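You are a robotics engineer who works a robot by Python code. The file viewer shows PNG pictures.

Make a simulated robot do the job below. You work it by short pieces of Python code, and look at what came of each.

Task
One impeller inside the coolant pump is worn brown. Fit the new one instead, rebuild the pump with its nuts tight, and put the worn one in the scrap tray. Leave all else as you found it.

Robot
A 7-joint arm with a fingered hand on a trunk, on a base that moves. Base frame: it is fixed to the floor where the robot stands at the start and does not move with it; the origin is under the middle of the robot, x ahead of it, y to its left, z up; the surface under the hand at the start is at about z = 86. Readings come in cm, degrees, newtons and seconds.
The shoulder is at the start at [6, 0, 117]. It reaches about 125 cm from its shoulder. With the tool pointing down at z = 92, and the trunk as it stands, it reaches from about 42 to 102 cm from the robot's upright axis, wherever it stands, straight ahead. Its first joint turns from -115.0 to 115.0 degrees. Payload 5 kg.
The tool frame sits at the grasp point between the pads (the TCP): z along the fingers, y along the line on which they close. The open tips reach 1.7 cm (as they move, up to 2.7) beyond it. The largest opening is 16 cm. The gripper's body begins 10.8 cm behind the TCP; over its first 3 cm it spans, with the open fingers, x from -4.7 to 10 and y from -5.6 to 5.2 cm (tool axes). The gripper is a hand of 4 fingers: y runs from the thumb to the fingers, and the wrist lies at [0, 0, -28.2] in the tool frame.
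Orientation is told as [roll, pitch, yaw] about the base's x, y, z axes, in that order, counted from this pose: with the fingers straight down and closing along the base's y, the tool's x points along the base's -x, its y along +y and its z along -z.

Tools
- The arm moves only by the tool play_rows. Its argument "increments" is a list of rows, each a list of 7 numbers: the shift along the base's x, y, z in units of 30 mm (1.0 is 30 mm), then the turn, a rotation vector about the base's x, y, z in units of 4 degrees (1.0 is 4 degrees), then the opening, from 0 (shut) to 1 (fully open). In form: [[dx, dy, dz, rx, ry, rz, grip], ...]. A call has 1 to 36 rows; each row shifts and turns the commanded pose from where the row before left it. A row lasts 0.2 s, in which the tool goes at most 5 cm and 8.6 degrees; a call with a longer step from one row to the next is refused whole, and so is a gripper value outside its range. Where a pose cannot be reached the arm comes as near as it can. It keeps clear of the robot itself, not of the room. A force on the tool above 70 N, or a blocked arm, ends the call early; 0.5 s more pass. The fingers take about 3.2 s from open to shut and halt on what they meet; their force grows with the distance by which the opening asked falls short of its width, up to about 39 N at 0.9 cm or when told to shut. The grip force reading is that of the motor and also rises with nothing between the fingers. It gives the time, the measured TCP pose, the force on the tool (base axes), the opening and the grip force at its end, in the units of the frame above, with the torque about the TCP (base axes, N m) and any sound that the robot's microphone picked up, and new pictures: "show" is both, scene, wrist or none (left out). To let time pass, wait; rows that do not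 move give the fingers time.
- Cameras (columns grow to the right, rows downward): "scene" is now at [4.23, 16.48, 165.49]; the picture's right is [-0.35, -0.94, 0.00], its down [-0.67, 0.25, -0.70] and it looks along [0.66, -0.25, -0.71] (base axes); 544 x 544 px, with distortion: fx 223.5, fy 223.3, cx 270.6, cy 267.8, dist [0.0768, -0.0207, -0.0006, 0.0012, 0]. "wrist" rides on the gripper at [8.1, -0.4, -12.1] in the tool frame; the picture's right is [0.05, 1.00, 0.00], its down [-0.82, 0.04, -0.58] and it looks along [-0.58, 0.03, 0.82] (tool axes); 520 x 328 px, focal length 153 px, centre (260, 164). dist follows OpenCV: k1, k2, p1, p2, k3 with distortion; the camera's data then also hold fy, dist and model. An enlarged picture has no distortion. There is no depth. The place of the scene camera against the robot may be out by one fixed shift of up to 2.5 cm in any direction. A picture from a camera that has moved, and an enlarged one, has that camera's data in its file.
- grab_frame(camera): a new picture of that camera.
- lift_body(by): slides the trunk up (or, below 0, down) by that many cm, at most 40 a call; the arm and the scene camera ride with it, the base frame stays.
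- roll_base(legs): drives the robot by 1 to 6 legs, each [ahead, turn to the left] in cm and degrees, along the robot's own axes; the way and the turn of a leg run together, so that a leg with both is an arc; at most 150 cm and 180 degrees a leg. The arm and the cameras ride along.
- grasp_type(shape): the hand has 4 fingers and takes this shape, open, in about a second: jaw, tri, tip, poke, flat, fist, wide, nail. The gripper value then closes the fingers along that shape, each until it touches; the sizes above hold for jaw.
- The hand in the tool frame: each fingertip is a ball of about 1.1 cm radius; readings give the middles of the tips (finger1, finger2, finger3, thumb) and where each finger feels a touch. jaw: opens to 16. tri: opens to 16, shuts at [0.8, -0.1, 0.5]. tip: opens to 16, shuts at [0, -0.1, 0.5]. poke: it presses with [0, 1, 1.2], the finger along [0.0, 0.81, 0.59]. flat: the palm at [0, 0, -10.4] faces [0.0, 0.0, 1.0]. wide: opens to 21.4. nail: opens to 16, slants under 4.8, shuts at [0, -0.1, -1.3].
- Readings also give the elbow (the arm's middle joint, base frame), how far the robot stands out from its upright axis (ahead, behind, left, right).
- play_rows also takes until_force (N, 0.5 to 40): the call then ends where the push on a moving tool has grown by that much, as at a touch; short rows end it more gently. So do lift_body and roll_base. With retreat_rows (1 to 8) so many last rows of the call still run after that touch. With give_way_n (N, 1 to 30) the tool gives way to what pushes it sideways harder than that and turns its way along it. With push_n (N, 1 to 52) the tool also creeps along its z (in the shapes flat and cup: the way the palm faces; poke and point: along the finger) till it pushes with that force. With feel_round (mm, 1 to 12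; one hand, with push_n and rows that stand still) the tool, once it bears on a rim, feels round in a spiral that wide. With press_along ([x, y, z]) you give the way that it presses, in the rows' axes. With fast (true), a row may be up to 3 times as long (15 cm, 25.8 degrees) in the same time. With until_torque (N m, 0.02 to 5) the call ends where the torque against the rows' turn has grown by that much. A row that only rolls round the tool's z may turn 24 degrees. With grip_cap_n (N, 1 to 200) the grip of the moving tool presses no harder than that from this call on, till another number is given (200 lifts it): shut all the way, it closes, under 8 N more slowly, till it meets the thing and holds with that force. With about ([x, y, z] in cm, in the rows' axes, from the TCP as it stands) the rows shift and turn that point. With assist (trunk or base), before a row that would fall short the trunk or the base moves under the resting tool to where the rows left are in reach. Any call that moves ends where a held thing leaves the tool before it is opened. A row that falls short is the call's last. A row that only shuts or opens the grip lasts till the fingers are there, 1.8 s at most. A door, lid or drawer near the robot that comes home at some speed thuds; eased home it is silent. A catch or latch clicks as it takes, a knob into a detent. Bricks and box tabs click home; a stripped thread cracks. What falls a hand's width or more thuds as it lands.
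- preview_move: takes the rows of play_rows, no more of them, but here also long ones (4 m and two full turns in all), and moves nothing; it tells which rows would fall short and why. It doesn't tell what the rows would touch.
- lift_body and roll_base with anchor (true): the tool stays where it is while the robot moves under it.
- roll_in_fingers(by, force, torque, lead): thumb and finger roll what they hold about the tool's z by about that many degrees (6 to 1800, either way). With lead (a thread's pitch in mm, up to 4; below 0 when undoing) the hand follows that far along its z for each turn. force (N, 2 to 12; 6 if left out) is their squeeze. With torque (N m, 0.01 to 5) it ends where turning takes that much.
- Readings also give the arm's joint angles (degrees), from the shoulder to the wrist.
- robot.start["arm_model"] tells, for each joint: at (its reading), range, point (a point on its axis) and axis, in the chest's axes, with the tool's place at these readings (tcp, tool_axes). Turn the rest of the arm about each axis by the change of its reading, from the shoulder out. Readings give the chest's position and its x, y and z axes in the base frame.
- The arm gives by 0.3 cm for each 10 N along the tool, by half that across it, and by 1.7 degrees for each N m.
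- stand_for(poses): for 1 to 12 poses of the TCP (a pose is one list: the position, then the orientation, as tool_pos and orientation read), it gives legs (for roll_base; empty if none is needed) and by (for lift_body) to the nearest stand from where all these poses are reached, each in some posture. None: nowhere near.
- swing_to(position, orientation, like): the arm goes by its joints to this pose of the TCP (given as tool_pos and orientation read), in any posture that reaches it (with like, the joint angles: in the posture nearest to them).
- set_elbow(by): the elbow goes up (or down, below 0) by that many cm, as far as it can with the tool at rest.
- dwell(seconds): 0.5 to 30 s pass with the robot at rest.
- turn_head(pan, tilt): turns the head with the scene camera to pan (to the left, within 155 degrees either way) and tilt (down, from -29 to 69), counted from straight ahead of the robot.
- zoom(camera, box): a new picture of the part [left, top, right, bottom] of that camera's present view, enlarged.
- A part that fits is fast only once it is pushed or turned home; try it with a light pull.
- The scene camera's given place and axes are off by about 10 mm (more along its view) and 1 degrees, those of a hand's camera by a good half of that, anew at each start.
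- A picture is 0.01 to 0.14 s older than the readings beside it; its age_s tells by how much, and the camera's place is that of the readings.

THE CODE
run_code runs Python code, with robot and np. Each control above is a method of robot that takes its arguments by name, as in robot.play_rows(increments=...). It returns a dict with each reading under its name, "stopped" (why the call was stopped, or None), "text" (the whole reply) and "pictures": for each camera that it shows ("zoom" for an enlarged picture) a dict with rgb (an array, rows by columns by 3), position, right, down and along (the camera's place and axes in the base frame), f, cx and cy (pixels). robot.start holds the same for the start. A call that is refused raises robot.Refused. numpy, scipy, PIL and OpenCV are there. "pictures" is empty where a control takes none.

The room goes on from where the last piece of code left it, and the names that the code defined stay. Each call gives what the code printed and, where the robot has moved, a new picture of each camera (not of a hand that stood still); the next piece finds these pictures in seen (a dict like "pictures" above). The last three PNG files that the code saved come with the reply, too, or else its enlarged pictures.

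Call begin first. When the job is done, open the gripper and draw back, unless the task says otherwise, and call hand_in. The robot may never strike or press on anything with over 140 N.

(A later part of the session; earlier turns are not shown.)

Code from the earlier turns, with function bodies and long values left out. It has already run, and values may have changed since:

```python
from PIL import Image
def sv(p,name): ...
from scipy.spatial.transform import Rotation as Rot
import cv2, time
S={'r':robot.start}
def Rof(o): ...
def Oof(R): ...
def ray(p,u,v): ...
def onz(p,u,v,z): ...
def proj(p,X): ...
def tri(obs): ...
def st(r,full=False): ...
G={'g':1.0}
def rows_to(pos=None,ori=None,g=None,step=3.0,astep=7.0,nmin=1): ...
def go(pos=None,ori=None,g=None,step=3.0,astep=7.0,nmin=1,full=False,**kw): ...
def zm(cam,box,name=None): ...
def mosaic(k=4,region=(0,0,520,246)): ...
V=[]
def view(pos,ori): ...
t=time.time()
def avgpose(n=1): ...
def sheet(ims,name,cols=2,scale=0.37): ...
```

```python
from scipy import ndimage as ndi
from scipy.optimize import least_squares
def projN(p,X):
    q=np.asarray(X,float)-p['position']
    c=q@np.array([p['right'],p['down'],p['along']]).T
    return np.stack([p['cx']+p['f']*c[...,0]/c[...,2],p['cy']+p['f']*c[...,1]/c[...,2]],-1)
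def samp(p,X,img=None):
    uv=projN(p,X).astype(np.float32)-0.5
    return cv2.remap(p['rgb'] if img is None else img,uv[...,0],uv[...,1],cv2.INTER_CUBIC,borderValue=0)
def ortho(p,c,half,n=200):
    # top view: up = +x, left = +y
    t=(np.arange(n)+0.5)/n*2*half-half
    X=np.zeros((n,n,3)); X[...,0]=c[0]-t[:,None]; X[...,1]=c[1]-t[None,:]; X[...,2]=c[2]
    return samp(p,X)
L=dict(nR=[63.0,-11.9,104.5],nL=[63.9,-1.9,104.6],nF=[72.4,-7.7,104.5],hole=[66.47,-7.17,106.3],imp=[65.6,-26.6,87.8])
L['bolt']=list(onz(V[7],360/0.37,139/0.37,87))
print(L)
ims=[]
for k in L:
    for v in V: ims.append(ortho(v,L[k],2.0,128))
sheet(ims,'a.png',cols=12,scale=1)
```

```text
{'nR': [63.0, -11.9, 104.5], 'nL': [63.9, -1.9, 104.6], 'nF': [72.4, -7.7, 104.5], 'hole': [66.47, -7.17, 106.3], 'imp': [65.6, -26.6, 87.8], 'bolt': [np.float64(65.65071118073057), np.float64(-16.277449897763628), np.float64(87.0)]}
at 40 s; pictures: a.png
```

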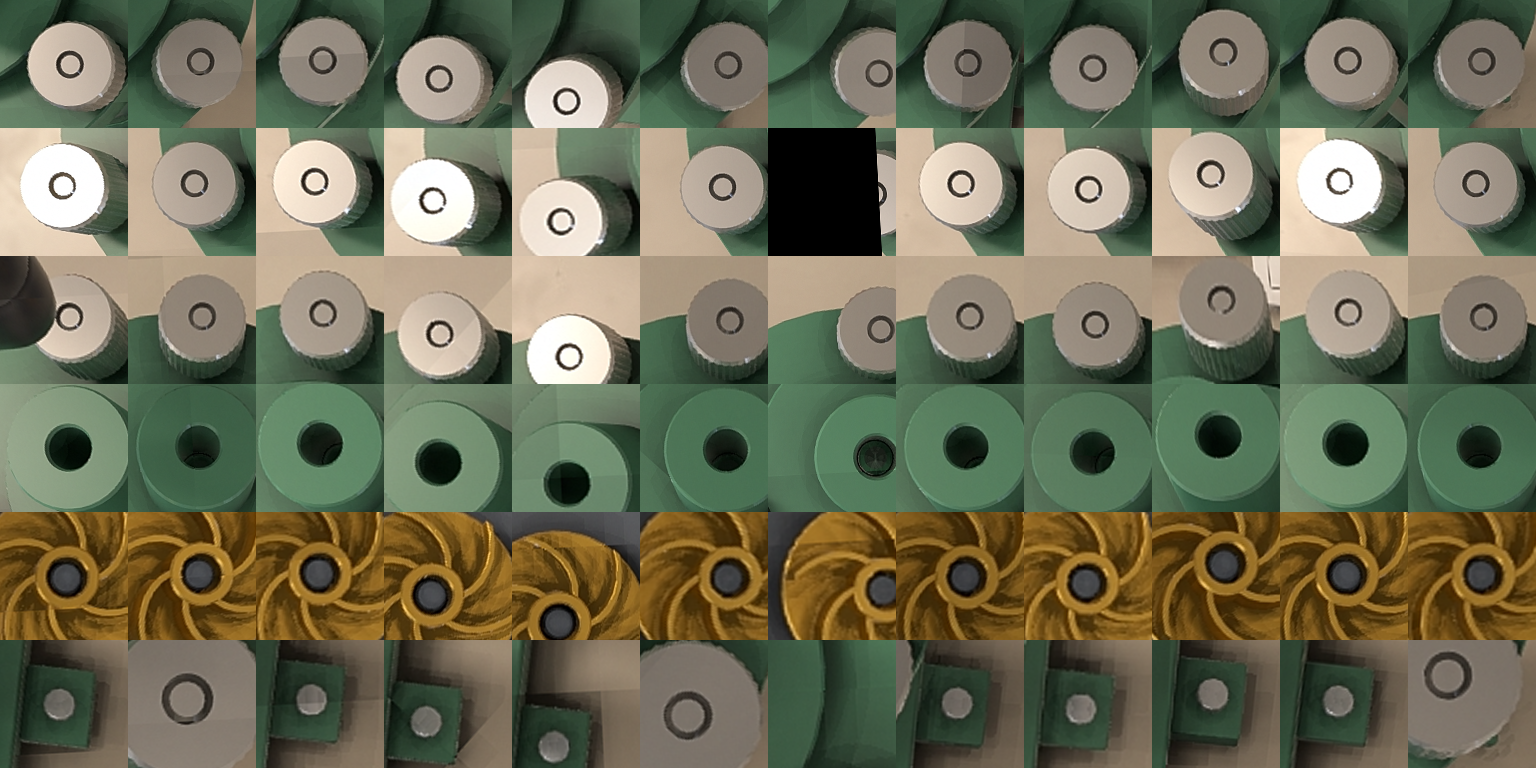

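```python
def findc(p,c,r,pol,search=1.5,res=0.02,chan=None,win=0.08,fixr=False,amask=None):
    # circle of radius ~r on the level plane z=c[2]; pol +1: brighter outside, -1: darker outside, 0: either
    half=search+r+0.3; n=int(2*half/res); half=n*res/2
    o=ortho(p,c,half,n).astype(np.float32)
    g=o.mean(2) if chan is None else o@np.array(chan,np.float32)
    g=ndi.gaussian_filter(g,1.0)
    gy,gx=np.gradient(g); mag=np.hypot(gx,gy); s=np.sqrt(mag)/(mag+1e-6)
    rp=r/res; m=int(rp+5); yy,xx=np.mgrid[-m:m+1,-m:m+1]; rr=np.hypot(xx,yy)+1e-6
    w=np.exp(-(rr-rp)**2/(2*1.5**2))
    if pol!=0:
        sc=pol*(cv2.filter2D(gx*s,-1,(w*xx/rr).astype(np.float32))+cv2.filter2D(gy*s,-1,(w*yy/rr).astype(np.float32)))
    else:
        a=np.arctan2(gy,gx); b=np.arctan2(yy,xx); sm=np.sqrt(mag)
        sc=cv2.filter2D(sm*np.cos(2*a),-1,(w*np.cos(2*b)).astype(np.float32))+cv2.filter2D(sm*np.sin(2*a),-1,(w*np.sin(2*b)).astype(np.float32))
    Y,Xg=np.mgrid[:n,:n]; sc[np.hypot(Y-n/2+.5,Xg-n/2+.5)>search/res]=-1e9
    cy,cx=np.unravel_index(np.argmax(sc),sc.shape); par=np.array([cx,cy,rp],float)
    th=np.linspace(0,2*np.pi,90,endpoint=False)
    if amask is not None:
        ang=np.degrees(np.arctan2(-np.cos(th),-np.sin(th)))  # angle in base axes
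        th=th[[bool(amask(a)) for a in ang]]
    for it in range(3):
        ds=np.arange(-win/res,win/res+.01,0.25)
        R=par[2]+ds[None,:]
        v=ndi.map_coordinates(g,[par[1]+R*np.sin(th)[:,None],par[0]+R*np.cos(th)[:,None]],order=3)
        d=np.gradient(v,axis=1); d=d*pol if pol else np.abs(d)
        k=d.argmax(1); wt=np.clip(d.max(1),0,None); ok=(k>0)&(k<len(ds)-1)&(wt>0.25*np.median(wt))
        re=par[2]+ds[k]; ex=par[0]+re*np.cos(th); ey=par[1]+re*np.sin(th)
        if ok.sum()<8: return None
        f=lambda q:np.hypot(ex-q[0],ey-q[1])[ok]-(rp if fixr else q[2])
        s_=least_squares(f,par,loss='cauchy',f_scale=0.7); par=s_.x
        if fixr: par[2]=rp
    rms=np.median(np.abs(s_.fun))*res
    X=np.array([c[0]-((par[1]+.5)*res-half),c[1]-((par[0]+.5)*res-half),c[2]])
    return dict(X=X,r=par[2]*res,rms=rms,ok=ok.mean(),uv=projN(p,X))
spec=dict(nR=(0.44,1,None),nL=(0.44,1,None),nF=(0.44,1,None),hole=(0.7,1,None),imp=(0.57,1,[1,0,-1]),bolt=(0.47,-1,[1,0,0]))
OBS={}
for k in L:
    for i,v in enumerate(V):
        if (k=='bolt' and i in(1,5,6,11)) or (k=='nL' and i==6): continue
        f=findc(v,L[k],spec[k][0],spec[k][1],search=1.9,chan=spec[k][2])
        if f: print(k,i,f['X'].round(2),round(f['r'],3),round(f['rms'],3),round(f['ok'],2)); OBS[k,i]=f['uv']
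```

```text
nR 0 [ 62.98 -12.09 104.5 ] 0.431 0.0 1.0
nR 1 [ 63.07 -12.17 104.5 ] 0.431 0.0 1.0
nR 2 [ 63.11 -11.99 104.5 ] 0.432 0.004 1.0
nR 3 [ 62.53 -11.62 104.5 ] 0.427 0.0 1.0
nR 4 [ 61.83 -11.61 104.5 ] 0.423 0.0 1.0
nR 5 [ 62.97 -12.66 104.5 ] 0.43 0.005 1.0
nR 6 [ 62.7  -13.37 104.5 ] 0.429 0.0 1.0
nR 7 [ 63.03 -12.15 104.5 ] 0.433 0.005 1.0
nR 8 [ 62.87 -12.06 104.5 ] 0.426 0.0 1.0
nR 9 [ 63.37 -12.13 104.5 ] 0.439 0.001 0.99
nR 10 [ 63.11 -12.02 104.5 ] 0.432 0.0 1.0
nR 11 [ 63.08 -12.21 104.5 ] 0.43 0.0 1.0
nL 0 [ 64.09  -1.85 104.6 ] 0.425 0.005 1.0
nL 1 [ 64.16  -1.98 104.6 ] 0.428 0.0 1.0
nL 2 [ 64.22  -1.74 104.6 ] 0.427 0.0 0.99
nL 3 [ 63.63  -1.42 104.6 ] 0.418 0.005 0.98
nL 4 [ 62.97  -1.43 104.6 ] 0.422 0.005 1.0
nL 5 [ 64.05  -2.48 104.6 ] 0.427 0.0 1.0
nL 7 [ 64.15  -1.93 104.6 ] 0.427 0.0 0.99
nL 8 [ 63.98  -1.92 104.6 ] 0.422 0.005 1.0
nL 9 [ 64.46  -1.74 104.6 ] 0.435 0.0 0.98
nL 10 [ 64.23  -1.76 104.6 ] 0.416 0.005 1.0
nL 11 [ 64.16  -2.02 104.6 ] 0.426 0.0 1.0
nF 0 [ 72.5   -7.87 104.5 ] 0.429 0.005 1.0
nF 1 [ 72.51  -8.02 104.5 ] 0.43 0.005 1.0
nF 2 [ 72.6   -7.79 104.5 ] 0.429 0.005 1.0
nF 3 [ 71.96  -7.44 104.5 ] 0.424 0.004 1.0
nF 4 [ 71.25  -7.49 104.5 ] 0.418 0.005 1.0
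nF 5 [ 72.38  -8.51 104.5 ] 0.428 0.0 1.0
nF 6 [ 72.11  -9.23 104.5 ] 0.43 0.0 1.0
nF 7 [ 72.52  -8.01 104.5 ] 0.43 0.0 1.0
nF 8 [ 72.25  -7.93 104.5 ] 0.426 0.005 1.0
nF 9 [ 73.03  -7.87 104.5 ] 0.439 0.005 0.91
nF 10 [ 72.64  -7.84 104.5 ] 0.429 0.005 1.0
nF 11 [ 72.49  -8.07 104.5 ] 0.429 0.004 1.0
hole 0 [ 66.48  -7.3  106.3 ] 0.738 0.005 0.96
hole 1 [ 66.49  -7.36 106.3 ] 0.688 0.012 1.0
hole 2 [ 66.58  -7.16 106.3 ] 0.707 0.011 0.98
hole 3 [ 66.02  -6.86 106.3 ] 0.731 0.006 0.97
hole 4 [ 65.35  -6.88 106.3 ] 0.727 0.01 0.98
hole 5 [ 66.4   -7.83 106.3 ] 0.695 0.011 0.99
hole 6 [ 66.2   -8.53 106.3 ] 0.7 0.005 0.87
hole 7 [ 66.48  -7.35 106.3 ] 0.699 0.01 0.99
hole 8 [ 66.32  -7.29 106.3 ] 0.702 0.011 0.96
hole 9 [ 66.82  -7.29 106.3 ] 0.674 0.005 0.94
hole 10 [ 66.61  -7.21 106.3 ] 0.725 0.01 0.94
hole 11 [ 66.5   -7.39 106.3 ] 0.688 0.011 1.0
imp 0 [ 65.56 -26.7   87.8 ] 0.626 0.01 1.0
imp 1 [ 65.67 -26.9   87.8 ] 0.62 0.005 0.99
imp 2 [ 65.69 -26.6   87.8 ] 0.619 0.01 1.0
imp 3 [ 65.01 -26.12  87.8 ] 0.62 0.005 1.0
imp 4 [ 64.12 -26.08  87.8 ] 0.614 0.005 0.87
imp 5 [ 65.54 -27.41  87.8 ] 0.607 0.01 1.0
imp 6 [ 65.16 -28.28  87.8 ] 0.608 0.011 1.0
imp 7 [ 65.58 -26.82  87.8 ] 0.615 0.009 1.0
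imp 8 [ 65.38 -26.58  87.8 ] 0.605 0.009 1.0
imp 9 [ 66.   -26.91  87.8 ] 0.625 0.005 1.0
imp 10 [ 65.65 -26.7   87.8 ] 0.626 0.005 1.0
imp 11 [ 65.65 -26.95  87.8 ] 0.61 0.01 0.98
bolt 0 [ 65.64 -16.13  87.  ] 0.477 0.005 1.0
bolt 2 [ 65.78 -16.01  87.  ] 0.473 0.007 1.0
bolt 3 [ 65.09 -15.59  87.  ] 0.475 0.005 1.0
bolt 4 [ 64.31 -15.59  87.  ] 0.476 0.005 1.0
bolt 7 [ 65.68 -16.19  87.  ] 0.475 0.005 1.0
bolt 8 [ 65.49 -16.06  87.  ] 0.465 0.01 1.0
bolt 9 [ 65.96 -16.18  87.  ] 0.476 0.005 1.0
bolt 10 [ 65.74 -16.1   87.  ] 0.475 0.005 1.0
at 40 s; pictures: none, as the robot has not moved
```

```python
tN=np.mean([v['tR'].T@(v['cp']-v['tp']) for v in V],0)
RN=Rot.from_matrix([v['tR'].T@v['cR'] for v in V]).mean().as_matrix()
print(tN,RN.T.round(4))
print('rot scatter',np.degrees(np.std([Rot.from_matrix(v['cR']@(v['tR']@RN).T).as_rotvec() for v in V],0)))
rv=lambda x:Rot.from_rotvec(x).as_matrix()
def camof(tp,tR,tm,Rm,p):
    Rc=tR@Rm; q=dict(p); q['position']=tp+tR@tm; q['right'],q['down'],q['along']=Rc.T; return q
def BA(V,OBS,L,fit_f=False):
    keys=list(L); nv=len(V)
    def unpack(x):
        tm=tN+x[:3]; Rm=rv(x[3:6])@RN; fs=1+(x[6] if fit_f else 0)
        P=[(v['tp']+x[7+6*i:10+6*i],rv(x[10+6*i:13+6*i])@v['tR']) for i,v in enumerate(V)]
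        X={k:x[7+6*nv+3*j:10+6*nv+3*j] for j,k in enumerate(keys)}
        return tm,Rm,fs,P,X
    def res(x):
        tm,Rm,fs,P,X=unpack(x); out=[x[:3]/1.0,x[3:6]/0.02,[x[6]/0.01]]
        C=[]
        for i,v in enumerate(V):
            tp,tR=P[i]; c=camof(tp,tR,tm,Rm,v); c['f']=v['f']*fs; C.append(c)
            out+= [x[7+6*i:10+6*i]/0.08,x[10+6*i:13+6*i]/np.radians(0.12),(tp+tR@tN-v['cp'])/0.08,Rot.from_matrix(tR@RN@v['cR'].T).as_rotvec()/np.radians(0.12)]
        for (k,i),uv in OBS.items(): out.append((projN(C[i],X[k])-uv)/(0.3 if k not in('hole','imp') else 0.7))
        return np.concatenate(out)
    x0=np.concatenate([np.zeros(7+6*nv)]+[L[k] for k in keys])
    s=least_squares(res,x0,loss='soft_l1',f_scale=2,x_scale='jac')
    tm,Rm,fs,P,X=unpack(s.x); sd=np.sqrt(np.diag(np.linalg.inv(s.jac.T@s.jac)))
    print('mount',s.x[:3].round(3),np.degrees(s.x[3:6]).round(3),fs,'sd',sd[:3].round(3),np.degrees(sd[3:6]).round(3),sd[6])
    print('rms obs',np.sqrt(np.mean(s.fun[7+12*nv:]**2)),'rms prior',np.sqrt(np.mean(s.fun[7:7+12*nv].reshape(-1,4,3)**2,axis=(0,2))))
    for j,k in enumerate(keys[:30]): print(k,X[k].round(3),sd[7+6*nv+3*j:10+6*nv+3*j].round(3))
    return tm,Rm,P,X,s
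tm,Rm,P,X,s=BA(V,OBS,L)
for i,(tp,tR) in enumerate(P): print(i,tp.round(2),Oof(tR).round(2),(tp-V[i]['tp']).round(2))
_=BA(V,OBS,L,True)
```

```text
[  8.10865152  -0.44139395 -12.10172775] [[ 5.180e-02  9.987e-01  2.000e-04]
 [-8.154e-01  4.240e-02 -5.773e-01]
 [-5.766e-01  2.980e-02  8.165e-01]]
rot scatter [0.05066447 0.06662223 0.06470359]
mount [ 0.748 -0.284 -0.425] [0.236 0.304 0.044] 1 sd [0.056 0.041 0.113] [0.06  0.07  0.141] 0.01
rms obs 0.2912164021071862 rms prior [0.61550545 0.36709013 0.63429172 0.36927081]
nR [ 62.211 -12.429 104.729] [0.035 0.033 0.099]
nL [ 63.345  -2.113 104.718] [0.044 0.07  0.103]
nF [ 71.712  -8.252 104.717] [0.046 0.046 0.103]
hole [ 65.75   -7.555 106.373] [0.035 0.046 0.099]
imp [ 64.615 -27.074  88.441] [0.05  0.083 0.195]
bolt [ 64.772 -16.554  87.153] [0.039 0.04  0.194]
0 [ 67.86 -20.09 112.22] [ 0.03 -0.    0.01] [0.04 0.07 0.04]
1 [ 68.    -6.94 112.83] [0.04 0.   0.03] [-0.09 -0.05  0.  ]
2 [ 68.04 -13.98 120.12] [0.05 0.01 0.04] [ 0.02 -0.09 -0.01]
3 [ 65.98 -14.13 115.96] [-1.300e-01  2.000e-02  4.497e+01] [-0.09  0.05  0.04]
4 [ 65.87 -13.95 116.06] [-0.1   0.22 89.77] [ 0.01  0.02 -0.06]
5 [ 66.01 -13.93 115.85] [ 8.00e-02 -2.00e-02 -4.48e+01] [ 0.12 -0.07  0.04]
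6 [ 66.17 -16.08 115.94] [ -0.27  -0.14 -89.86] [0.01 0.01 0.01]
7 [ 66.07 -12.07 116.13] [ 0.04 -0.34 -5.26] [-0.03 -0.07 -0.04]
8 [ 63.83 -14.09 116.07] [ 0.24 25.29 -4.78] [-0.08  0.01  0.02]
9 [ 62.13 -13.97 116.05] [ -0.31 -20.11  -4.93] [ 0.    0.05 -0.02]
10 [ 65.93 -13.98 116.9 ] [20.17  0.12 -5.01] [ 0.01 -0.05 -0.04]
11 [ 66.04 -12.04 116.97] [-19.78   0.06  -4.89] [0.01 0.01 0.02]
mount [ 0.742 -0.285 -0.415] [0.234 0.296 0.044] 0.999095490664999 sd [0.058 0.041 0.116] [0.06  0.073 0.141] 0.002263078498298281
rms obs 0.2897823628146484 rms prior [0.61560264 0.3662789  0.63412208 0.3685174 ]
nR [ 62.21  -12.43  104.728] [0.035 0.033 0.099]
nL [ 63.344  -2.111 104.719] [0.044 0.07  0.103]
nF [ 71.715  -8.25  104.717] [0.047 0.046 0.103]
hole [ 65.75   -7.554 106.374] [0.035 0.046 0.099]
imp [ 64.613 -27.083  88.431] [0.051 0.085 0.197]
bolt [ 64.771 -16.556  87.138] [0.04  0.041 0.197]
at 40 s; pictures: none, as the robot has not moved
```

```python
TM,RM=tm,Rm
W=[camof(P[i][0],P[i][1],TM,RM,v) for i,v in enumerate(V)]
LM={k:X[k].copy() for k in X}
from PIL import ImageDraw
def gridimg(p,c,half,n,stepc=1,name=None):
    im=Image.fromarray(ortho(p,c,half,n)); d=ImageDraw.Draw(im); k=n/2/half
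    for x in np.arange(np.ceil((c[0]-half)/stepc)*stepc,c[0]+half,stepc):
        v=(c[0]+half-x)*k; d.line([(0,v),(10,v)],fill=(255,0,0)); d.text((12,v-5),'%g'%x,fill=(255,0,0))
    for y in np.arange(np.ceil((c[1]-half)/stepc)*stepc,c[1]+half,stepc):
        u=(c[1]+half-y)*k; d.line([(u,0),(u,10)],fill=(255,0,0)); d.text((u-8,12),'%g'%y,fill=(255,0,0))
    if name: im.save(name)
    return np.array(im)
gridimg(W[10],[66,-33,87.5],15,900,2,'a.png')
gridimg(W[2],[78,-8,86],40,900,5,'b.png')
```

```text
at 40 s; pictures: a.png, b.png
```

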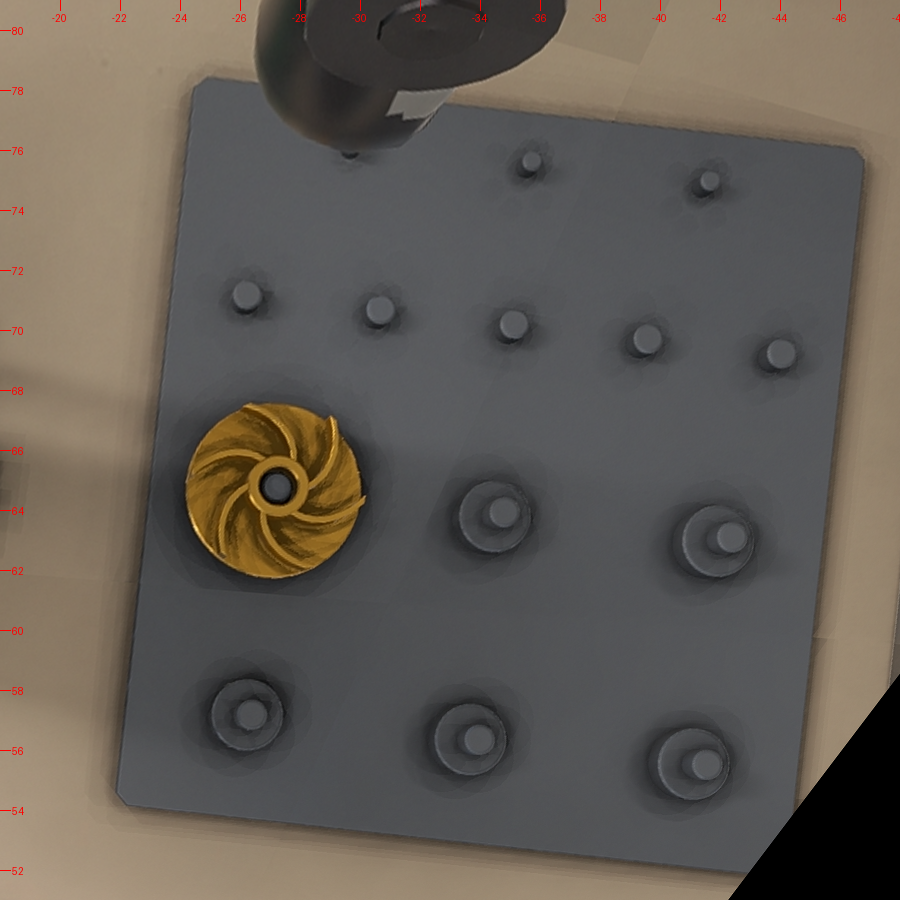

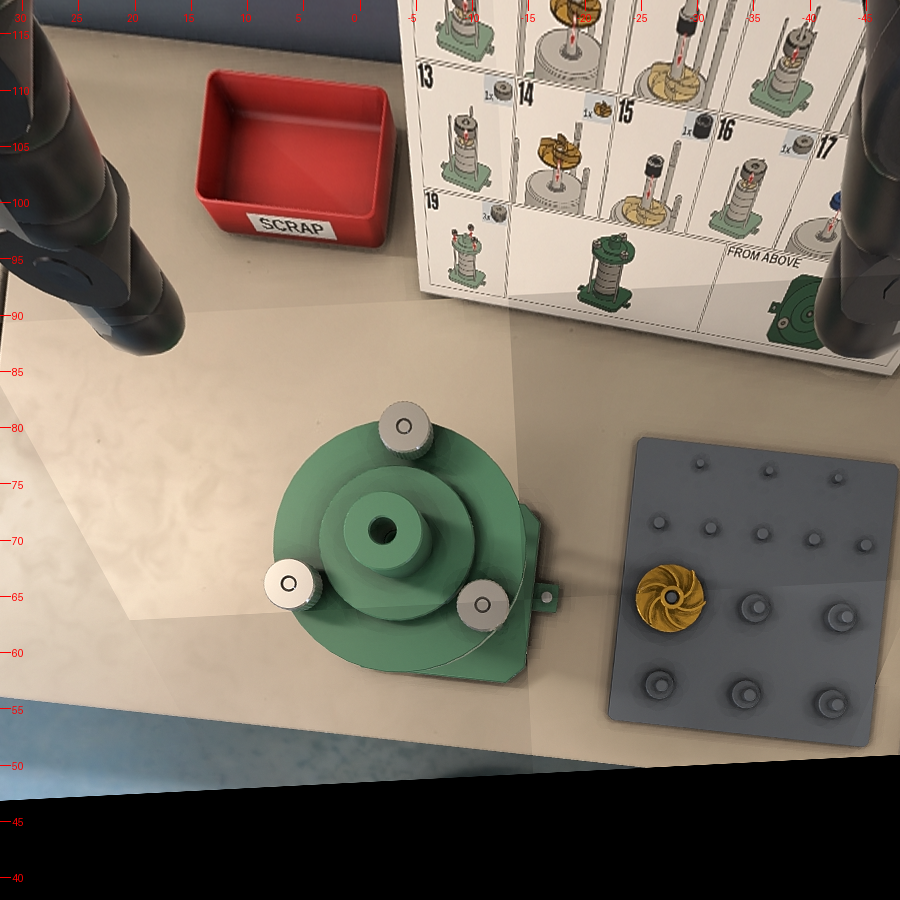

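```python
def estpose(p=None):
    # best guess of the tool pose from the tool's and the camera's readings
    r=S['r']
    if p is None: p=robot.grab_frame(camera='wrist')['pictures']['wrist']
    cR=np.array([p['right'],p['down'],p['along']]).T
    R2=Rot.from_matrix(cR@RN.T).as_matrix()
    R=Rot.from_matrix([Rof(r['orientation']),R2]).mean().as_matrix()
    return (np.array(r['tool_pos'])+np.array(p['position'])-R@tN)/2,R
def shot(box=None,name=None):
    p=robot.grab_frame(camera='wrist')['pictures']['wrist'] if box is None else zm('wrist',box)
    tp,tR=estpose(p); q=camof(tp,tR,TM,RM,p); q['tp']=tp; q['tR']=tR
    if name: sv(q,name)
    return q
def shotat(Xw,k=6,name=None):
    p=shot(); u,v=projN(p,Xw); w,h=520/k,328/k
    x0=float(np.clip(u-w/2,0,520-w)); y0=float(np.clip(v-h/2,0,328-h))
    return shot([x0,y0,x0+w,y0+h],name)
def cmosaic(k=4,region=(0,0,520,246)):
    m=mosaic(k,region); tp,tR=estpose(m); q=camof(tp,tR,TM,RM,m); q['tp']=tp;q['tR']=tR; return q
view([68,-28,112],[0,0,-6.3])
view([68,-30,100],[0,0,-6.3])
view([63,-30,96],[0,0,-6.3])
go([60,-30,104],[0,0,-6.3])
view([52,-28,100],[0,-25,-6.3])
sheet([v['rgb'] for v in V[12:]],'a.png')
```

```text
t 41.0 pos [68.22, -27.98, 111.99] ori [0.4, 0.1, -6.4] F [0.7, -0.5, 0.3] M [-0.01, 0.01, 0.02] gap 16.01 gf 0.1 stop None
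[ 68.22 -27.98 111.99] [0. 0. 0.] [0. 0. 0.] [  8.037  -0.492 -12.12 ] 611.8 1040.0 656.0
t 42.4 pos [68.03, -29.86, 100.06] ori [-0.2, -0.2, -6.3] F [0.0, 0.2, -0.7] M [-0.02, -0.01, 0.02] gap 16.01 gf 0.1 stop None
[ 68.03 -29.86 100.06] [0. 0. 0.] [0. 0. 0.] [  8.17   -0.476 -12.097] 611.8 1040.0 656.0
t 43.5 pos [62.93, -30.21, 95.95] ori [-0.3, 0.1, -6.2] F [0.2, 0.3, 0.5] M [0.02, 0.02, 0.04] gap 16.01 gf 0.1 stop None
[ 62.93 -30.21  95.95] [0. 0. 0.] [0. 0. 0.] [  8.187  -0.448 -12.134] 611.8 1040.0 656.0
t 44.6 pos [60.06, -29.96, 103.75] ori [0.1, -0.1, -6.4] F [0.8, -1.4, -0.8] M [0.02, 0.02, 0.01] gap 16.01 gf 0.1 stop None
t 46.0 pos [51.96, -27.81, 100.1] ori [0.1, -24.8, -6.5] F [-0.4, 0.2, 0.4] M [0.01, 0.02, 0.0] gap 16.01 gf 0.1 stop None
[ 51.96 -27.81 100.1 ] [0. 0. 0.] [0. 0. 0.] [  8.12   -0.452 -12.125] 611.8 1040.0 656.0
at 46 s; pictures: scene, wrist, a.png
```

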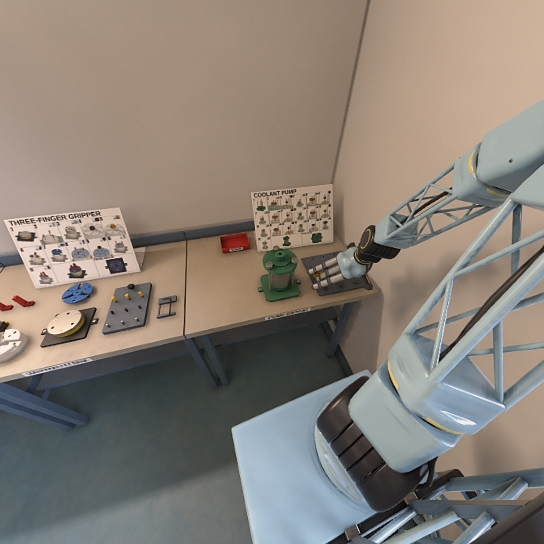

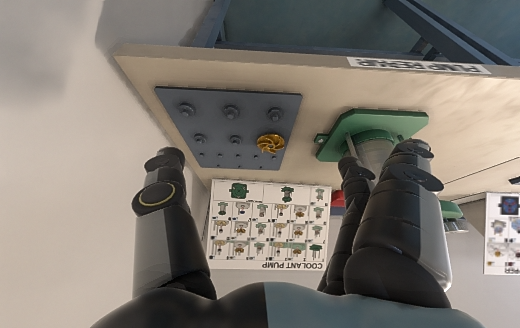

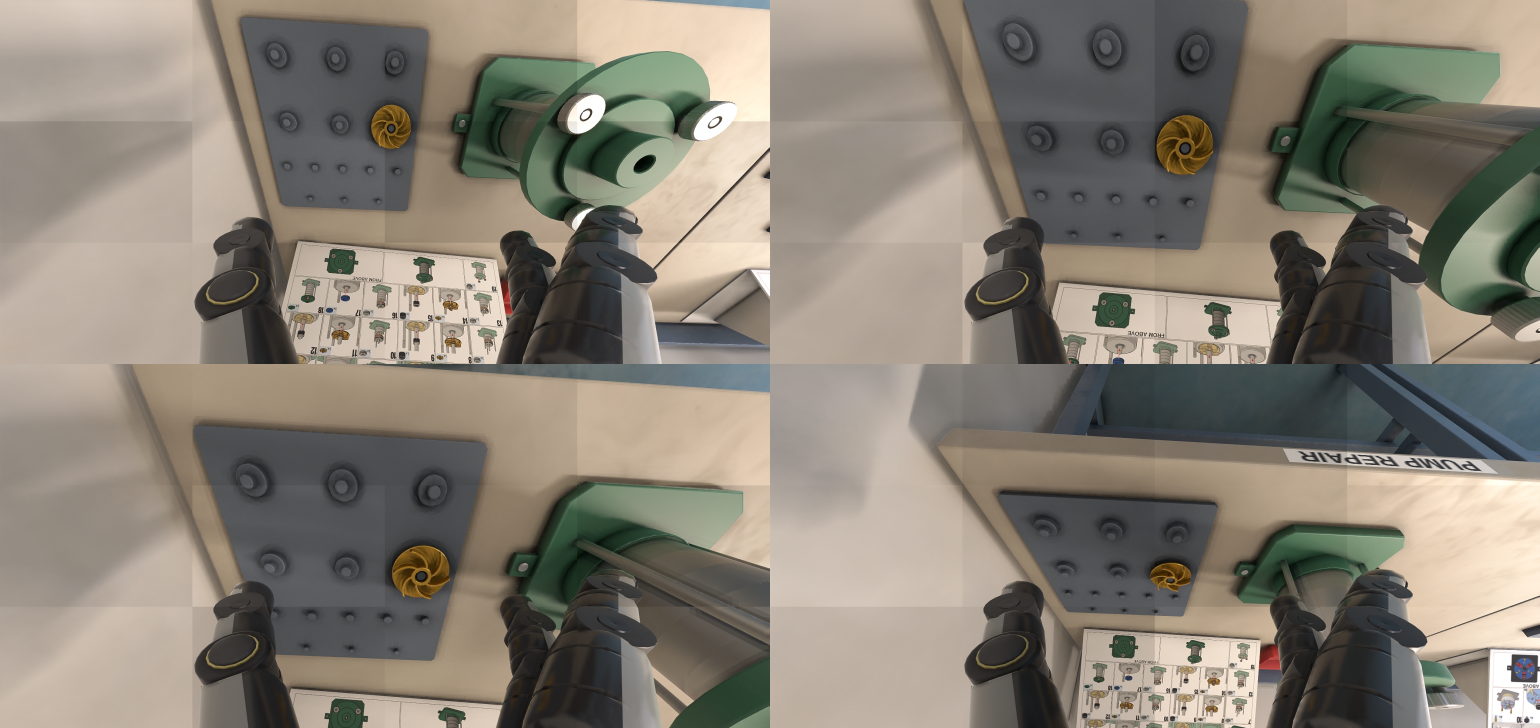

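```python
go([47,-20,103],[0,-40,-6.3])
view([49,-6,103],[0,-45,-6.3])
W=W[:12]+[camof((v['tp']+v['cp']-v['tR']@tN)/2,v['tR'],TM,RM,v) for v in V[12:]]
def rot180(a): return np.ascontiguousarray(a[::-1,::-1])
def sideimg(p,c,half,n=900,name=None,stepc=1,dirn=None):
    # picture on the upright plane through c that faces the camera
    d=np.array(c,float)-p['position'] if dirn is None else np.array(dirn,float); d[2]=0; d/=np.linalg.norm(d); rt=np.array([d[1],-d[0],0])
    t=(np.arange(n)+0.5)/n*2*half-half
    X=np.array(c)+t[None,:,None]*rt-t[:,None,None]*np.array([0,0,1.])
    im=Image.fromarray(samp(p,X)); dr=ImageDraw.Draw(im); k=n/2/half
    for z in np.arange(np.ceil((c[2]-half)/stepc)*stepc,c[2]+half,stepc):
        v=(c[2]+half-z)*k; dr.line([(0,v),(10,v)],fill=(255,0,0)); dr.text((12,v-5),'%g'%z,fill=(255,0,0)); dr.line([(n/2-4,v),(n/2+4,v)],fill=(255,0,0))
    for y in np.arange(-np.floor(half/stepc)*stepc,half,stepc):
        u=(half+y)*k; dr.line([(u,0),(u,10)],fill=(255,0,0)); dr.text((u-8,12),'%g'%y,fill=(255,0,0))
    if name: im.save(name)
    return np.array(im)
PC=np.array([65.755,-7.59])
sideimg(W[-1],[*PC,97],12,1000,'a.png')
sideimg(W[15],[64.6,-27.07,88],4,700,'b.png',0.5)
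```

```text
t 47.1 pos [49.08, -23.31, 101.98] ori [0.0, -33.8, -6.3] F [-0.2, 1.0, -0.1] M [-0.02, 0.01, 0.01] gap 16.01 gf 0.0 stop None
t 47.6 pos [49.19, -23.25, 101.92] ori [0.1, -33.7, -6.5] F [-0.4, -0.2, -0.4] M [0.0, -0.02, 0.01] gap 16.01 gf 0.1 stop None
[ 49.19 -23.25 101.92] [0. 0. 0.] [0. 0. 0.] [  7.985  -0.392 -12.069] 611.8 1040.0 656.0
at 48 s; pictures: scene, wrist, a.png, b.png
```

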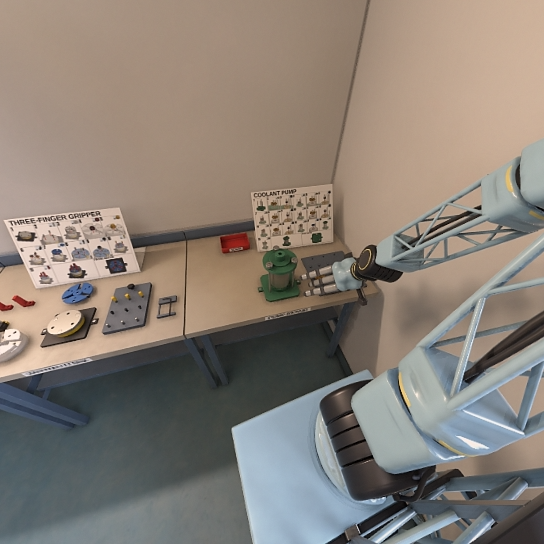

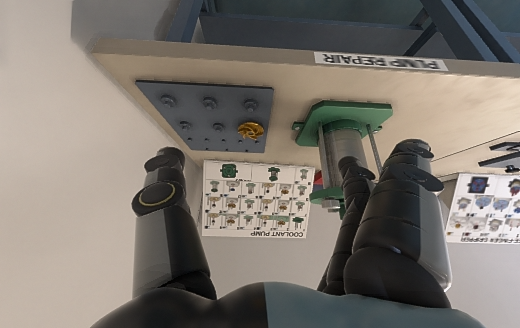

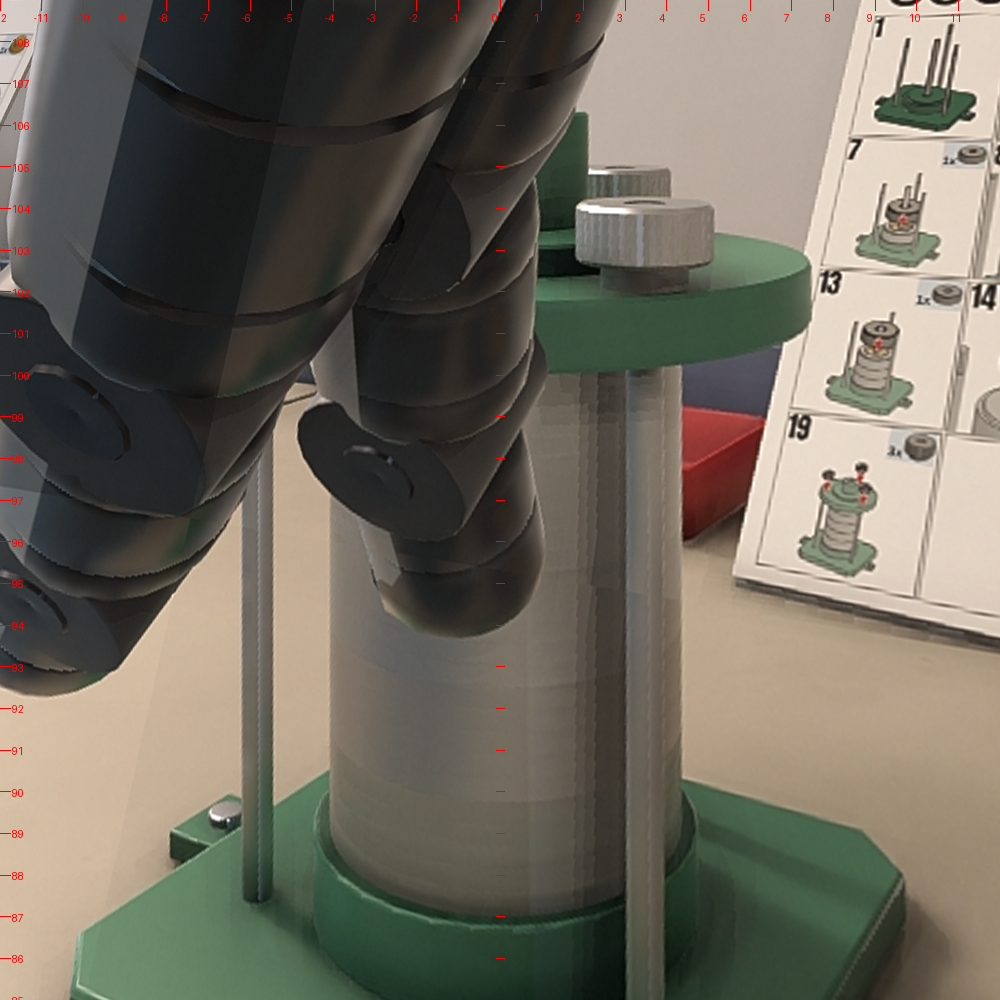

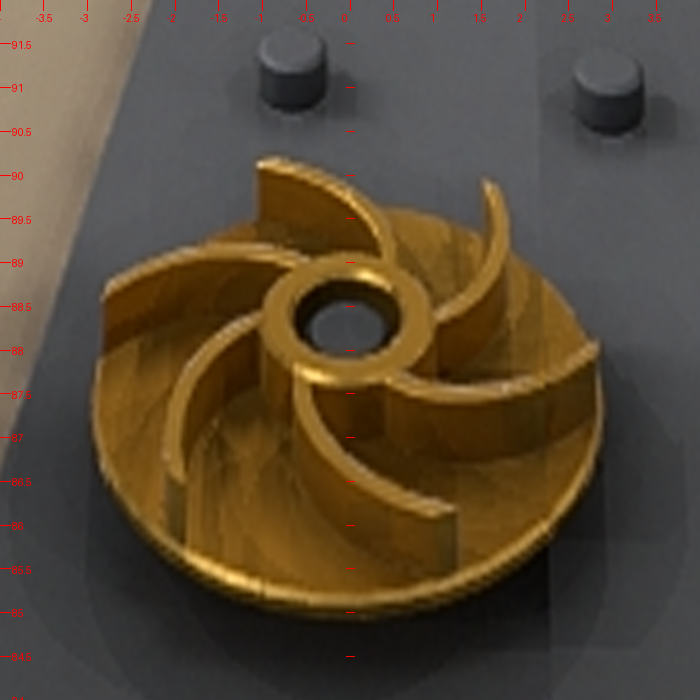

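```python
print(S['r']['text'])
go([54,-26,114],[0,-10,-6.3]); go([66,-20,116],[0,0,-6.3])
def o2w(px,py,c=(66,-33),half=15,n=900,z=87.5): return [c[0]+half-py*2*half/n,c[1]+half-px*2*half/n,z]
pix=dict(s0=(349,145),s1=(531,161),s2=(709,181),m0=(247,295),m1=(380,310),m2=(514,324),m3=(647,339),m4=(781,353),b1=(504,512),b2=(731,537),b3=(251,714),b4=(479,739),b5=(707,764))
def refine(c,r,pol,views,search=0.5,chan=None,its=2,verbose=False):
    c=np.array(c,float)
    for it in range(its):
        ob=[];rs=[];ids=[]
        for i in views:
            p=W[i]; uv=projN(p,c); h,w=p['rgb'].shape[:2]
            if not(20<uv[0]<w-20 and 20<uv[1]<h-20): continue
            f=findc(p,c,r,pol,search=search if it==0 else 0.2,chan=chan)
            if f and f['rms']<0.02 and f['ok']>0.6: ob.append((p,*f['uv'])); rs.append(f['r']); ids.append(i)
        while True:
            c2,e=tri(ob)
            if max(e)<0.12 or len(ob)<=3: break
            k=int(np.argmax(e)); ob.pop(k); rs.pop(k); ids.pop(k)
        c=c2
    return c,np.median(rs),ids,e,ob
PEG={}
for k,(px,py) in pix.items():
    c=np.array(o2w(px,py)); z={'s':87.3,'m':87.3,'b':88.1}[k[0]]
    c=onz(W[10],*projN(W[10],c),z)
    c,r,ids,e,ob=refine(c,0.33 if k[0]=='s' else 0.48,-1,[0,1,2,7,9,10,11,12,13,14,15,16])
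    PEG[k]=c; print(k,c.round(2),round(r,3),ids,max(e))
    for i,o in zip(ids,ob): OBS[k,i]=np.array(o[1:])
```

```text
clock: 47.6
tool_pos: [49.19, -23.25, 101.92]
orientation: [0.1, -33.7, -6.5]
wrist_force: [-0.4, -0.2, -0.4]
moment: [0.0, -0.02, 0.01]
finger_gap: 16.01
grip_force: 0.1
shape: tip
fingertips: [[2.99, 12.21, -1.2], [-0.01, 9.04, 0.67], [-2.99, 12.25, -1.22], [0.01, -9.23, 0.39]]
joint angles: [96.6, 18.7, 64.0, 146.7, -5.2, -4.8, -116.6]
elbow: [7.83, -18.29, 163.84]
out of reach, approached as far as the arm can: row 1 (row 1: joint 4 at its end (1 is at the shoulder); short by 2.8 cm and 2.0 degrees)
joints allow a turn about the tool's z of: [200.0, -120.0]
trunk travel left (down, up): [-52.5, 46.5]
robot x, y, heading: [-0.22, -0.11, 0.1]
stands out: [54.0, 31.0, 35.0, 35.0]
chest position: [0.08, -0.05, 117.0]
chest axes: [[1.0, 0.0, -0.0001], [0.0, 1.0, -0.0001], [0.0001, 0.0001, 1.0]]
head pan, tilt: [-20.6, 45.4]
t 49.1 pos [53.82, -26.25, 114.2] ori [0.2, -10.3, -6.0] F [1.2, 0.2, 0.3] M [0.03, -0.01, -0.01] gap 16.01 gf 0.1 stop None
t 50.6 pos [65.83, -19.82, 115.84] ori [-0.3, 0.0, -6.2] F [0.3, -0.6, -0.1] M [-0.04, -0.08, 0.02] gap 16.01 gf 0.1 stop None
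s0 [ 76.36 -29.85  87.29] 0.306 [0, 1, 2, 7, 9, 11, 12, 13, 14, 15] 0.07
s1 [ 75.71 -35.82  87.27] 0.307 [0, 1, 2, 7, 9, 10, 11, 12, 13, 14, 15, 16] 0.11
s2 [ 75.06 -41.79  87.28] 0.31 [0, 1, 2, 7, 9, 10, 11, 12, 14, 15, 16] 0.07
m0 [ 71.22 -26.27  87.28] 0.46 [0, 1, 2, 7, 9, 10, 11, 12, 13, 14, 15] 0.09
m1 [ 70.73 -30.74  87.29] 0.461 [0, 1, 2, 7, 9, 10, 11, 12, 13, 14, 15] 0.08
m2 [ 70.24 -35.21  87.3 ] 0.466 [0, 1, 2, 7, 9, 10, 11, 12, 13, 14, 15] 0.09
m3 [ 69.77 -39.73  87.25] 0.468 [0, 1, 2, 7, 9, 10, 11, 12, 14, 15, 16] 0.1
m4 [ 69.28 -44.21  87.25] 0.471 [0, 1, 2, 7, 9, 10, 11, 12, 14, 15, 16] 0.1
b1 [ 63.8  -34.55  88.16] 0.488 [0, 1, 2, 7, 9, 10, 11, 12, 13, 14, 15, 16] 0.09
b2 [ 62.98 -42.    88.18] 0.487 [0, 1, 2, 7, 9, 10, 11, 12, 13, 14, 15, 16] 0.11
b3 [ 57.16 -26.27  88.2 ] 0.494 [0, 1, 2, 7, 9, 10, 11, 12, 13, 14, 15, 16] 0.07
b4 [ 56.34 -33.73  88.19] 0.495 [0, 1, 2, 7, 9, 10, 11, 12, 13, 14, 15, 16] 0.09
b5 [ 55.53 -41.19  88.18] 0.496 [0, 1, 2, 7, 9, 10, 11, 12, 13, 14, 15, 16] 0.1
at 51 s; pictures: scene, wrist
```

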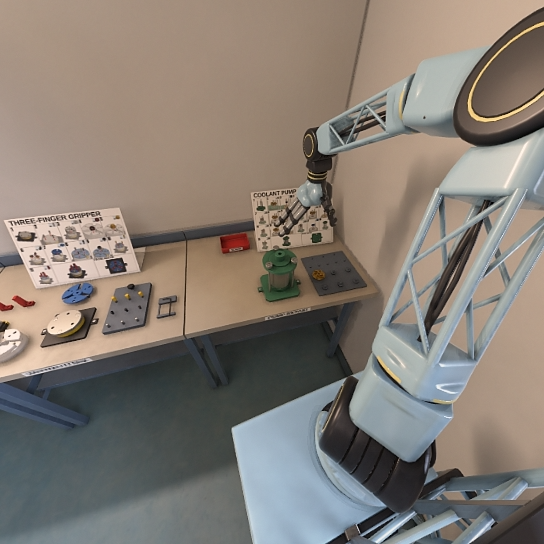

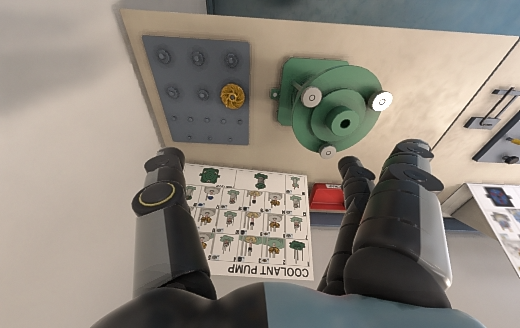

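```python
L2={**LM,**PEG}
for k in ['nR','nL','nF','hole','imp','bolt']:
    for i in range(12,17):
        if k in('nR','nL','hole') and i>12: continue
        if k=='nF': continue
        f=findc(W[i],LM[k],spec[k][0] if k!='imp' else 0.61,spec[k][1],search=0.4,chan=spec[k][2])
        if f and f['ok']>0.7 and f['rms']<0.02 and not(k=='imp' and i>14): OBS[k,i]=f['uv']; print(k,i,f['X'].round(2),f['r'])
tm,Rm,P,X,s=BA(V,OBS,L2)
TM,RM=tm,Rm
W=[camof(P[i][0],P[i][1],TM,RM,v) for i,v in enumerate(V)]
LM={k:X[k].copy() for k in X}
allv=[0,1,2,3,4,5,7,9,10,11,12,13,14,15,16]
for nm,c,r,pol,ch in [('ped1',LM['b1']-[0,0,.9],1.2,0,None),('ped3',LM['b3']-[0,0,.9],1.2,0,None),('hub',LM['imp'],1.0,-1,None),('disc',LM['imp']-[0,0,.9],2.9,-1,[1,0,-1]),('nut',LM['nR'],1.35,0,None),('boss',LM['hole'],1.9,0,None)]:
    c,r,ids,e,ob=refine(c,r,pol,allv if nm not in('nut','boss') else range(13),search=0.3,chan=ch); print(nm,c.round(2),round(r,3),ids,max(e))
```

```text
nR 12 [ 62.21 -12.48 104.73] 0.4283904423986843
nL 12 [ 63.35  -2.15 104.72] 0.42699822558069117
hole 12 [ 65.75  -7.67 106.37] 0.6691576853132897
imp 12 [ 64.59 -27.11  88.44] 0.6116938299912225
imp 13 [ 64.63 -27.01  88.44] 0.614337574875352
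imp 14 [ 64.56 -27.07  88.44] 0.6212569588035882
bolt 12 [ 64.77 -16.6   87.15] 0.47641128206146255
bolt 13 [ 64.77 -16.49  87.15] 0.4695768300235538
bolt 14 [ 64.71 -16.56  87.15] 0.4725126719495009
bolt 15 [ 64.66 -16.54  87.15] 0.47226088701099905
bolt 16 [ 64.68 -16.67  87.15] 0.4742354475103525
mount [ 0.767 -0.291 -0.433] [0.213 0.281 0.048] 1 sd [0.037 0.035 0.077] [0.049 0.054 0.079] 0.009999999999999998
rms obs 0.38481025811467917 rms prior [0.57618412 0.46758566 0.62370008 0.48365634]
nR [ 62.21  -12.417 104.695] [0.03  0.03  0.068]
nL [ 63.345  -2.089 104.701] [0.035 0.037 0.071]
nF [ 71.729  -8.234 104.689] [0.033 0.034 0.071]
hole [ 65.766  -7.533 106.314] [0.032 0.033 0.072]
imp [ 64.622 -27.079  88.369] [0.036 0.038 0.078]
bolt [ 64.78  -16.542  87.108] [0.034 0.034 0.072]
s0 [ 76.391 -29.864  87.245] [0.041 0.044 0.075]
s1 [ 75.718 -35.822  87.263] [0.044 0.049 0.076]
s2 [ 75.059 -41.778  87.282] [0.048 0.056 0.077]
m0 [ 71.237 -26.275  87.245] [0.036 0.039 0.073]
m1 [ 70.745 -30.749  87.254] [0.038 0.042 0.073]
m2 [ 70.255 -35.229  87.252] [0.041 0.046 0.074]
m3 [ 69.764 -39.705  87.26 ] [0.044 0.051 0.074]
m4 [ 69.275 -44.189  87.254] [0.048 0.057 0.075]
b1 [ 63.804 -34.541  88.156] [0.039 0.043 0.07 ]
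b2 [ 62.979 -41.992  88.178] [0.045 0.052 0.072]
b3 [ 57.164 -26.259  88.18 ] [0.036 0.037 0.068]
b4 [ 56.342 -33.718  88.18 ] [0.04  0.043 0.069]
b5 [ 55.522 -41.179  88.173] [0.046 0.051 0.07 ]
ped1 [ 63.81 -34.54  87.37] 1.194 [0, 1, 2, 3, 5, 7, 9, 10, 11, 12, 13, 14, 15, 16] 0.02
ped3 [ 57.17 -26.26  87.38] 1.195 [0, 1, 2, 3, 4, 5, 7, 9, 10, 11, 12, 13, 14, 15, 16] 0.02
hub [ 64.61 -27.08  88.39] 0.993 [0, 1, 2, 3, 4, 5, 7, 9, 10, 11, 12, 13, 14, 15, 16] 0.02
disc [ 64.62 -27.08  87.6 ] 2.907 [0, 1, 2, 3, 4, 5, 7, 9, 10, 11, 12, 13, 14, 15, 16] 0.02
nut [ 62.21 -12.41 104.63] 1.383 [0, 1, 2, 3, 4, 5, 6, 7, 8, 9, 10, 11, 12] 0.05
boss [ 65.76  -7.55 106.38] 1.941 [0, 1, 2, 3, 4, 5, 6, 7, 8, 9, 10, 11, 12] 0.03
at 51 s; pictures: none, as the robot has not moved
```

```python
PC=np.array([65.762,-7.575]); YAW=-6.3
FS={'nR':(0.43,1,None),'nL':(0.43,1,None),'nF':(0.43,1,None),'bolt':(0.474,-1,[1,0,0])}
for k in LM:
    if k[0]=='s': FS[k]=(0.307,-1,None)
    if k[0]=='m': FS[k]=(0.465,-1,None)
    if k[0]=='b' and k!='bolt': FS[k]=(0.492,-1,None)
def locate(keys,k=6,verbose=True):
    p0=shot(); ob=[]; zs=[]
    for key in keys:
        u,v=projN(p0,LM[key])
        if not(8<u<512 and 8<v<320): continue
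        p=None
        for z in zs:
            uu,vv=projN(z,LM[key])
            if 45<uu<475 and 45<vv<283: p=z
        if p is None:
            w,h=520/k,328/k; x0=float(np.clip(u-w/2,0,520-w)); y0=float(np.clip(v-h/2,0,328-h))
            p=camof(p0['tp'],p0['tR'],TM,RM,zm('wrist',[x0,y0,x0+w,y0+h])); zs.append(p)
        f=findc(p,LM[key],FS[key][0],FS[key][1],search=0.35,chan=FS[key][2])
        if f and f['rms']<0.015 and f['ok']>0.7 and abs(f['r']-FS[key][0])<0.04: ob.append((key,p,f['uv']))
    def res(x):
        o=[x[:3]/0.045,x[3:]/np.radians(0.05)]
        for key,p,uv in ob:
            c=camof(p0['tp']+x[:3],rv(x[3:])@p0['tR'],TM,RM,p); o.append((projN(c,LM[key])-uv)/0.5)
        return np.concatenate(o)
    s=least_squares(res,np.zeros(6),loss='soft_l1',x_scale='jac')
    tp=p0['tp']+s.x[:3]; tR=rv(s.x[3:])@p0['tR']
    if verbose: print('loc',tp.round(3),Oof(tR).round(2),'corr',s.x[:3].round(2),[o[0] for o in ob],'res',np.abs(s.fun[6:]).max().round(1) if ob else None)
    return tp,tR
def rel(d=(0,0,0),w=(0,0,0),g=None,n=1,quiet=False,hold=0,**kw):
    if g is None: g=G['g']
    G['g']=g
    rows=[[*(np.array(d,float)/n/3),*(np.array(w,float)/n/4),g] for _ in range(n)]+[[0,0,0,0,0,0,g]]*hold
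    r=robot.play_rows(increments=[[float(x) for x in w_] for w_ in rows],**kw); S['r']=r
    if not quiet: st(r)
    extra(r)
    return r
STD=('clock','tool_pos','orientation','wrist_force','moment','finger_gap','grip_force','shape','fingertips','joint angles','elbow','joints allow','trunk travel','robot x','stands out','chest','head pan')
def extra(r):
    for l in r['text'].split('\n'):
        if not l.startswith(STD): print('   >>',l)
K=['nR','nL','nF','bolt','b3','b1','m0']
go([66,-10,114],[0,0,YAW]); a=locate(K)
for d in [(0.2,0,0),(0.2,0,0),(-0.4,0,0),(0,0.1,0),(0,-0.1,0),(0,0,3),(0,0,-3)]:
    rel(d,quiet=True); print(d); locate(K)
```

```text
t 52.0 pos [66.14, -10.02, 114.01] ori [0.1, -0.1, -6.3] F [0.8, -0.2, 1.2] M [0.02, -0.02, -0.01] gap 16.01 gf 0.0 stop None
loc [ 66.059  -9.943 114.135] [ 0.04 -0.1  -6.25] corr [-0.04  0.05  0.07] ['nR', 'nL', 'nF', 'b3', 'b1', 'm0'] res 0.4
(0.2, 0, 0)
loc [ 66.353  -9.864 114.097] [ 0.16 -0.09 -6.21] corr [-0.01  0.06  0.03] ['nR', 'nL', 'nF', 'bolt', 'b3', 'b1', 'm0'] res 0.8
(0.2, 0, 0)
loc [ 66.663  -9.884 114.097] [ 0.16 -0.09 -6.2 ] corr [ 0.   -0.    0.06] ['nR', 'nL', 'nF', 'b3', 'b1', 'm0'] res 0.4
(-0.4, 0, 0)
loc [ 66.251  -9.87  114.154] [ 0.16 -0.17 -6.19] corr [ 0.03  0.01 -0.01] ['nR', 'nL', 'nF', 'bolt', 'b3', 'b1', 'm0'] res 0.6
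(0, 0.1, 0)
loc [ 66.192  -9.744 114.149] [ 0.16 -0.13 -6.2 ] corr [-0.02  0.03 -0.06] ['nR', 'nL', 'nF', 'bolt', 'b3', 'b1', 'm0'] res 0.7
(0, -0.1, 0)
loc [ 66.167  -9.889 114.136] [ 0.2  -0.11 -6.18] corr [-0.01  0.04 -0.04] ['nR', 'nL', 'nF', 'b3', 'b1', 'm0'] res 0.4
(0, 0, 3)
loc [ 66.198  -9.818 117.215] [ 0.18 -0.05 -6.61] corr [ 0.01  0.13 -0.02] ['nR', 'nL', 'nF', 'b3', 'b1', 'm0'] res 0.4
(0, 0, -3)
loc [ 66.174  -9.964 114.331] [ 0.14  0.05 -6.68] corr [ 0.02  0.02 -0.05] ['nR', 'nL', 'nF', 'bolt', 'b3', 'b1', 'm0'] res 0.8
at 56 s; pictures: scene, wrist, 360_zoom.png, 361_zoom.png, 362_zoom.png
```

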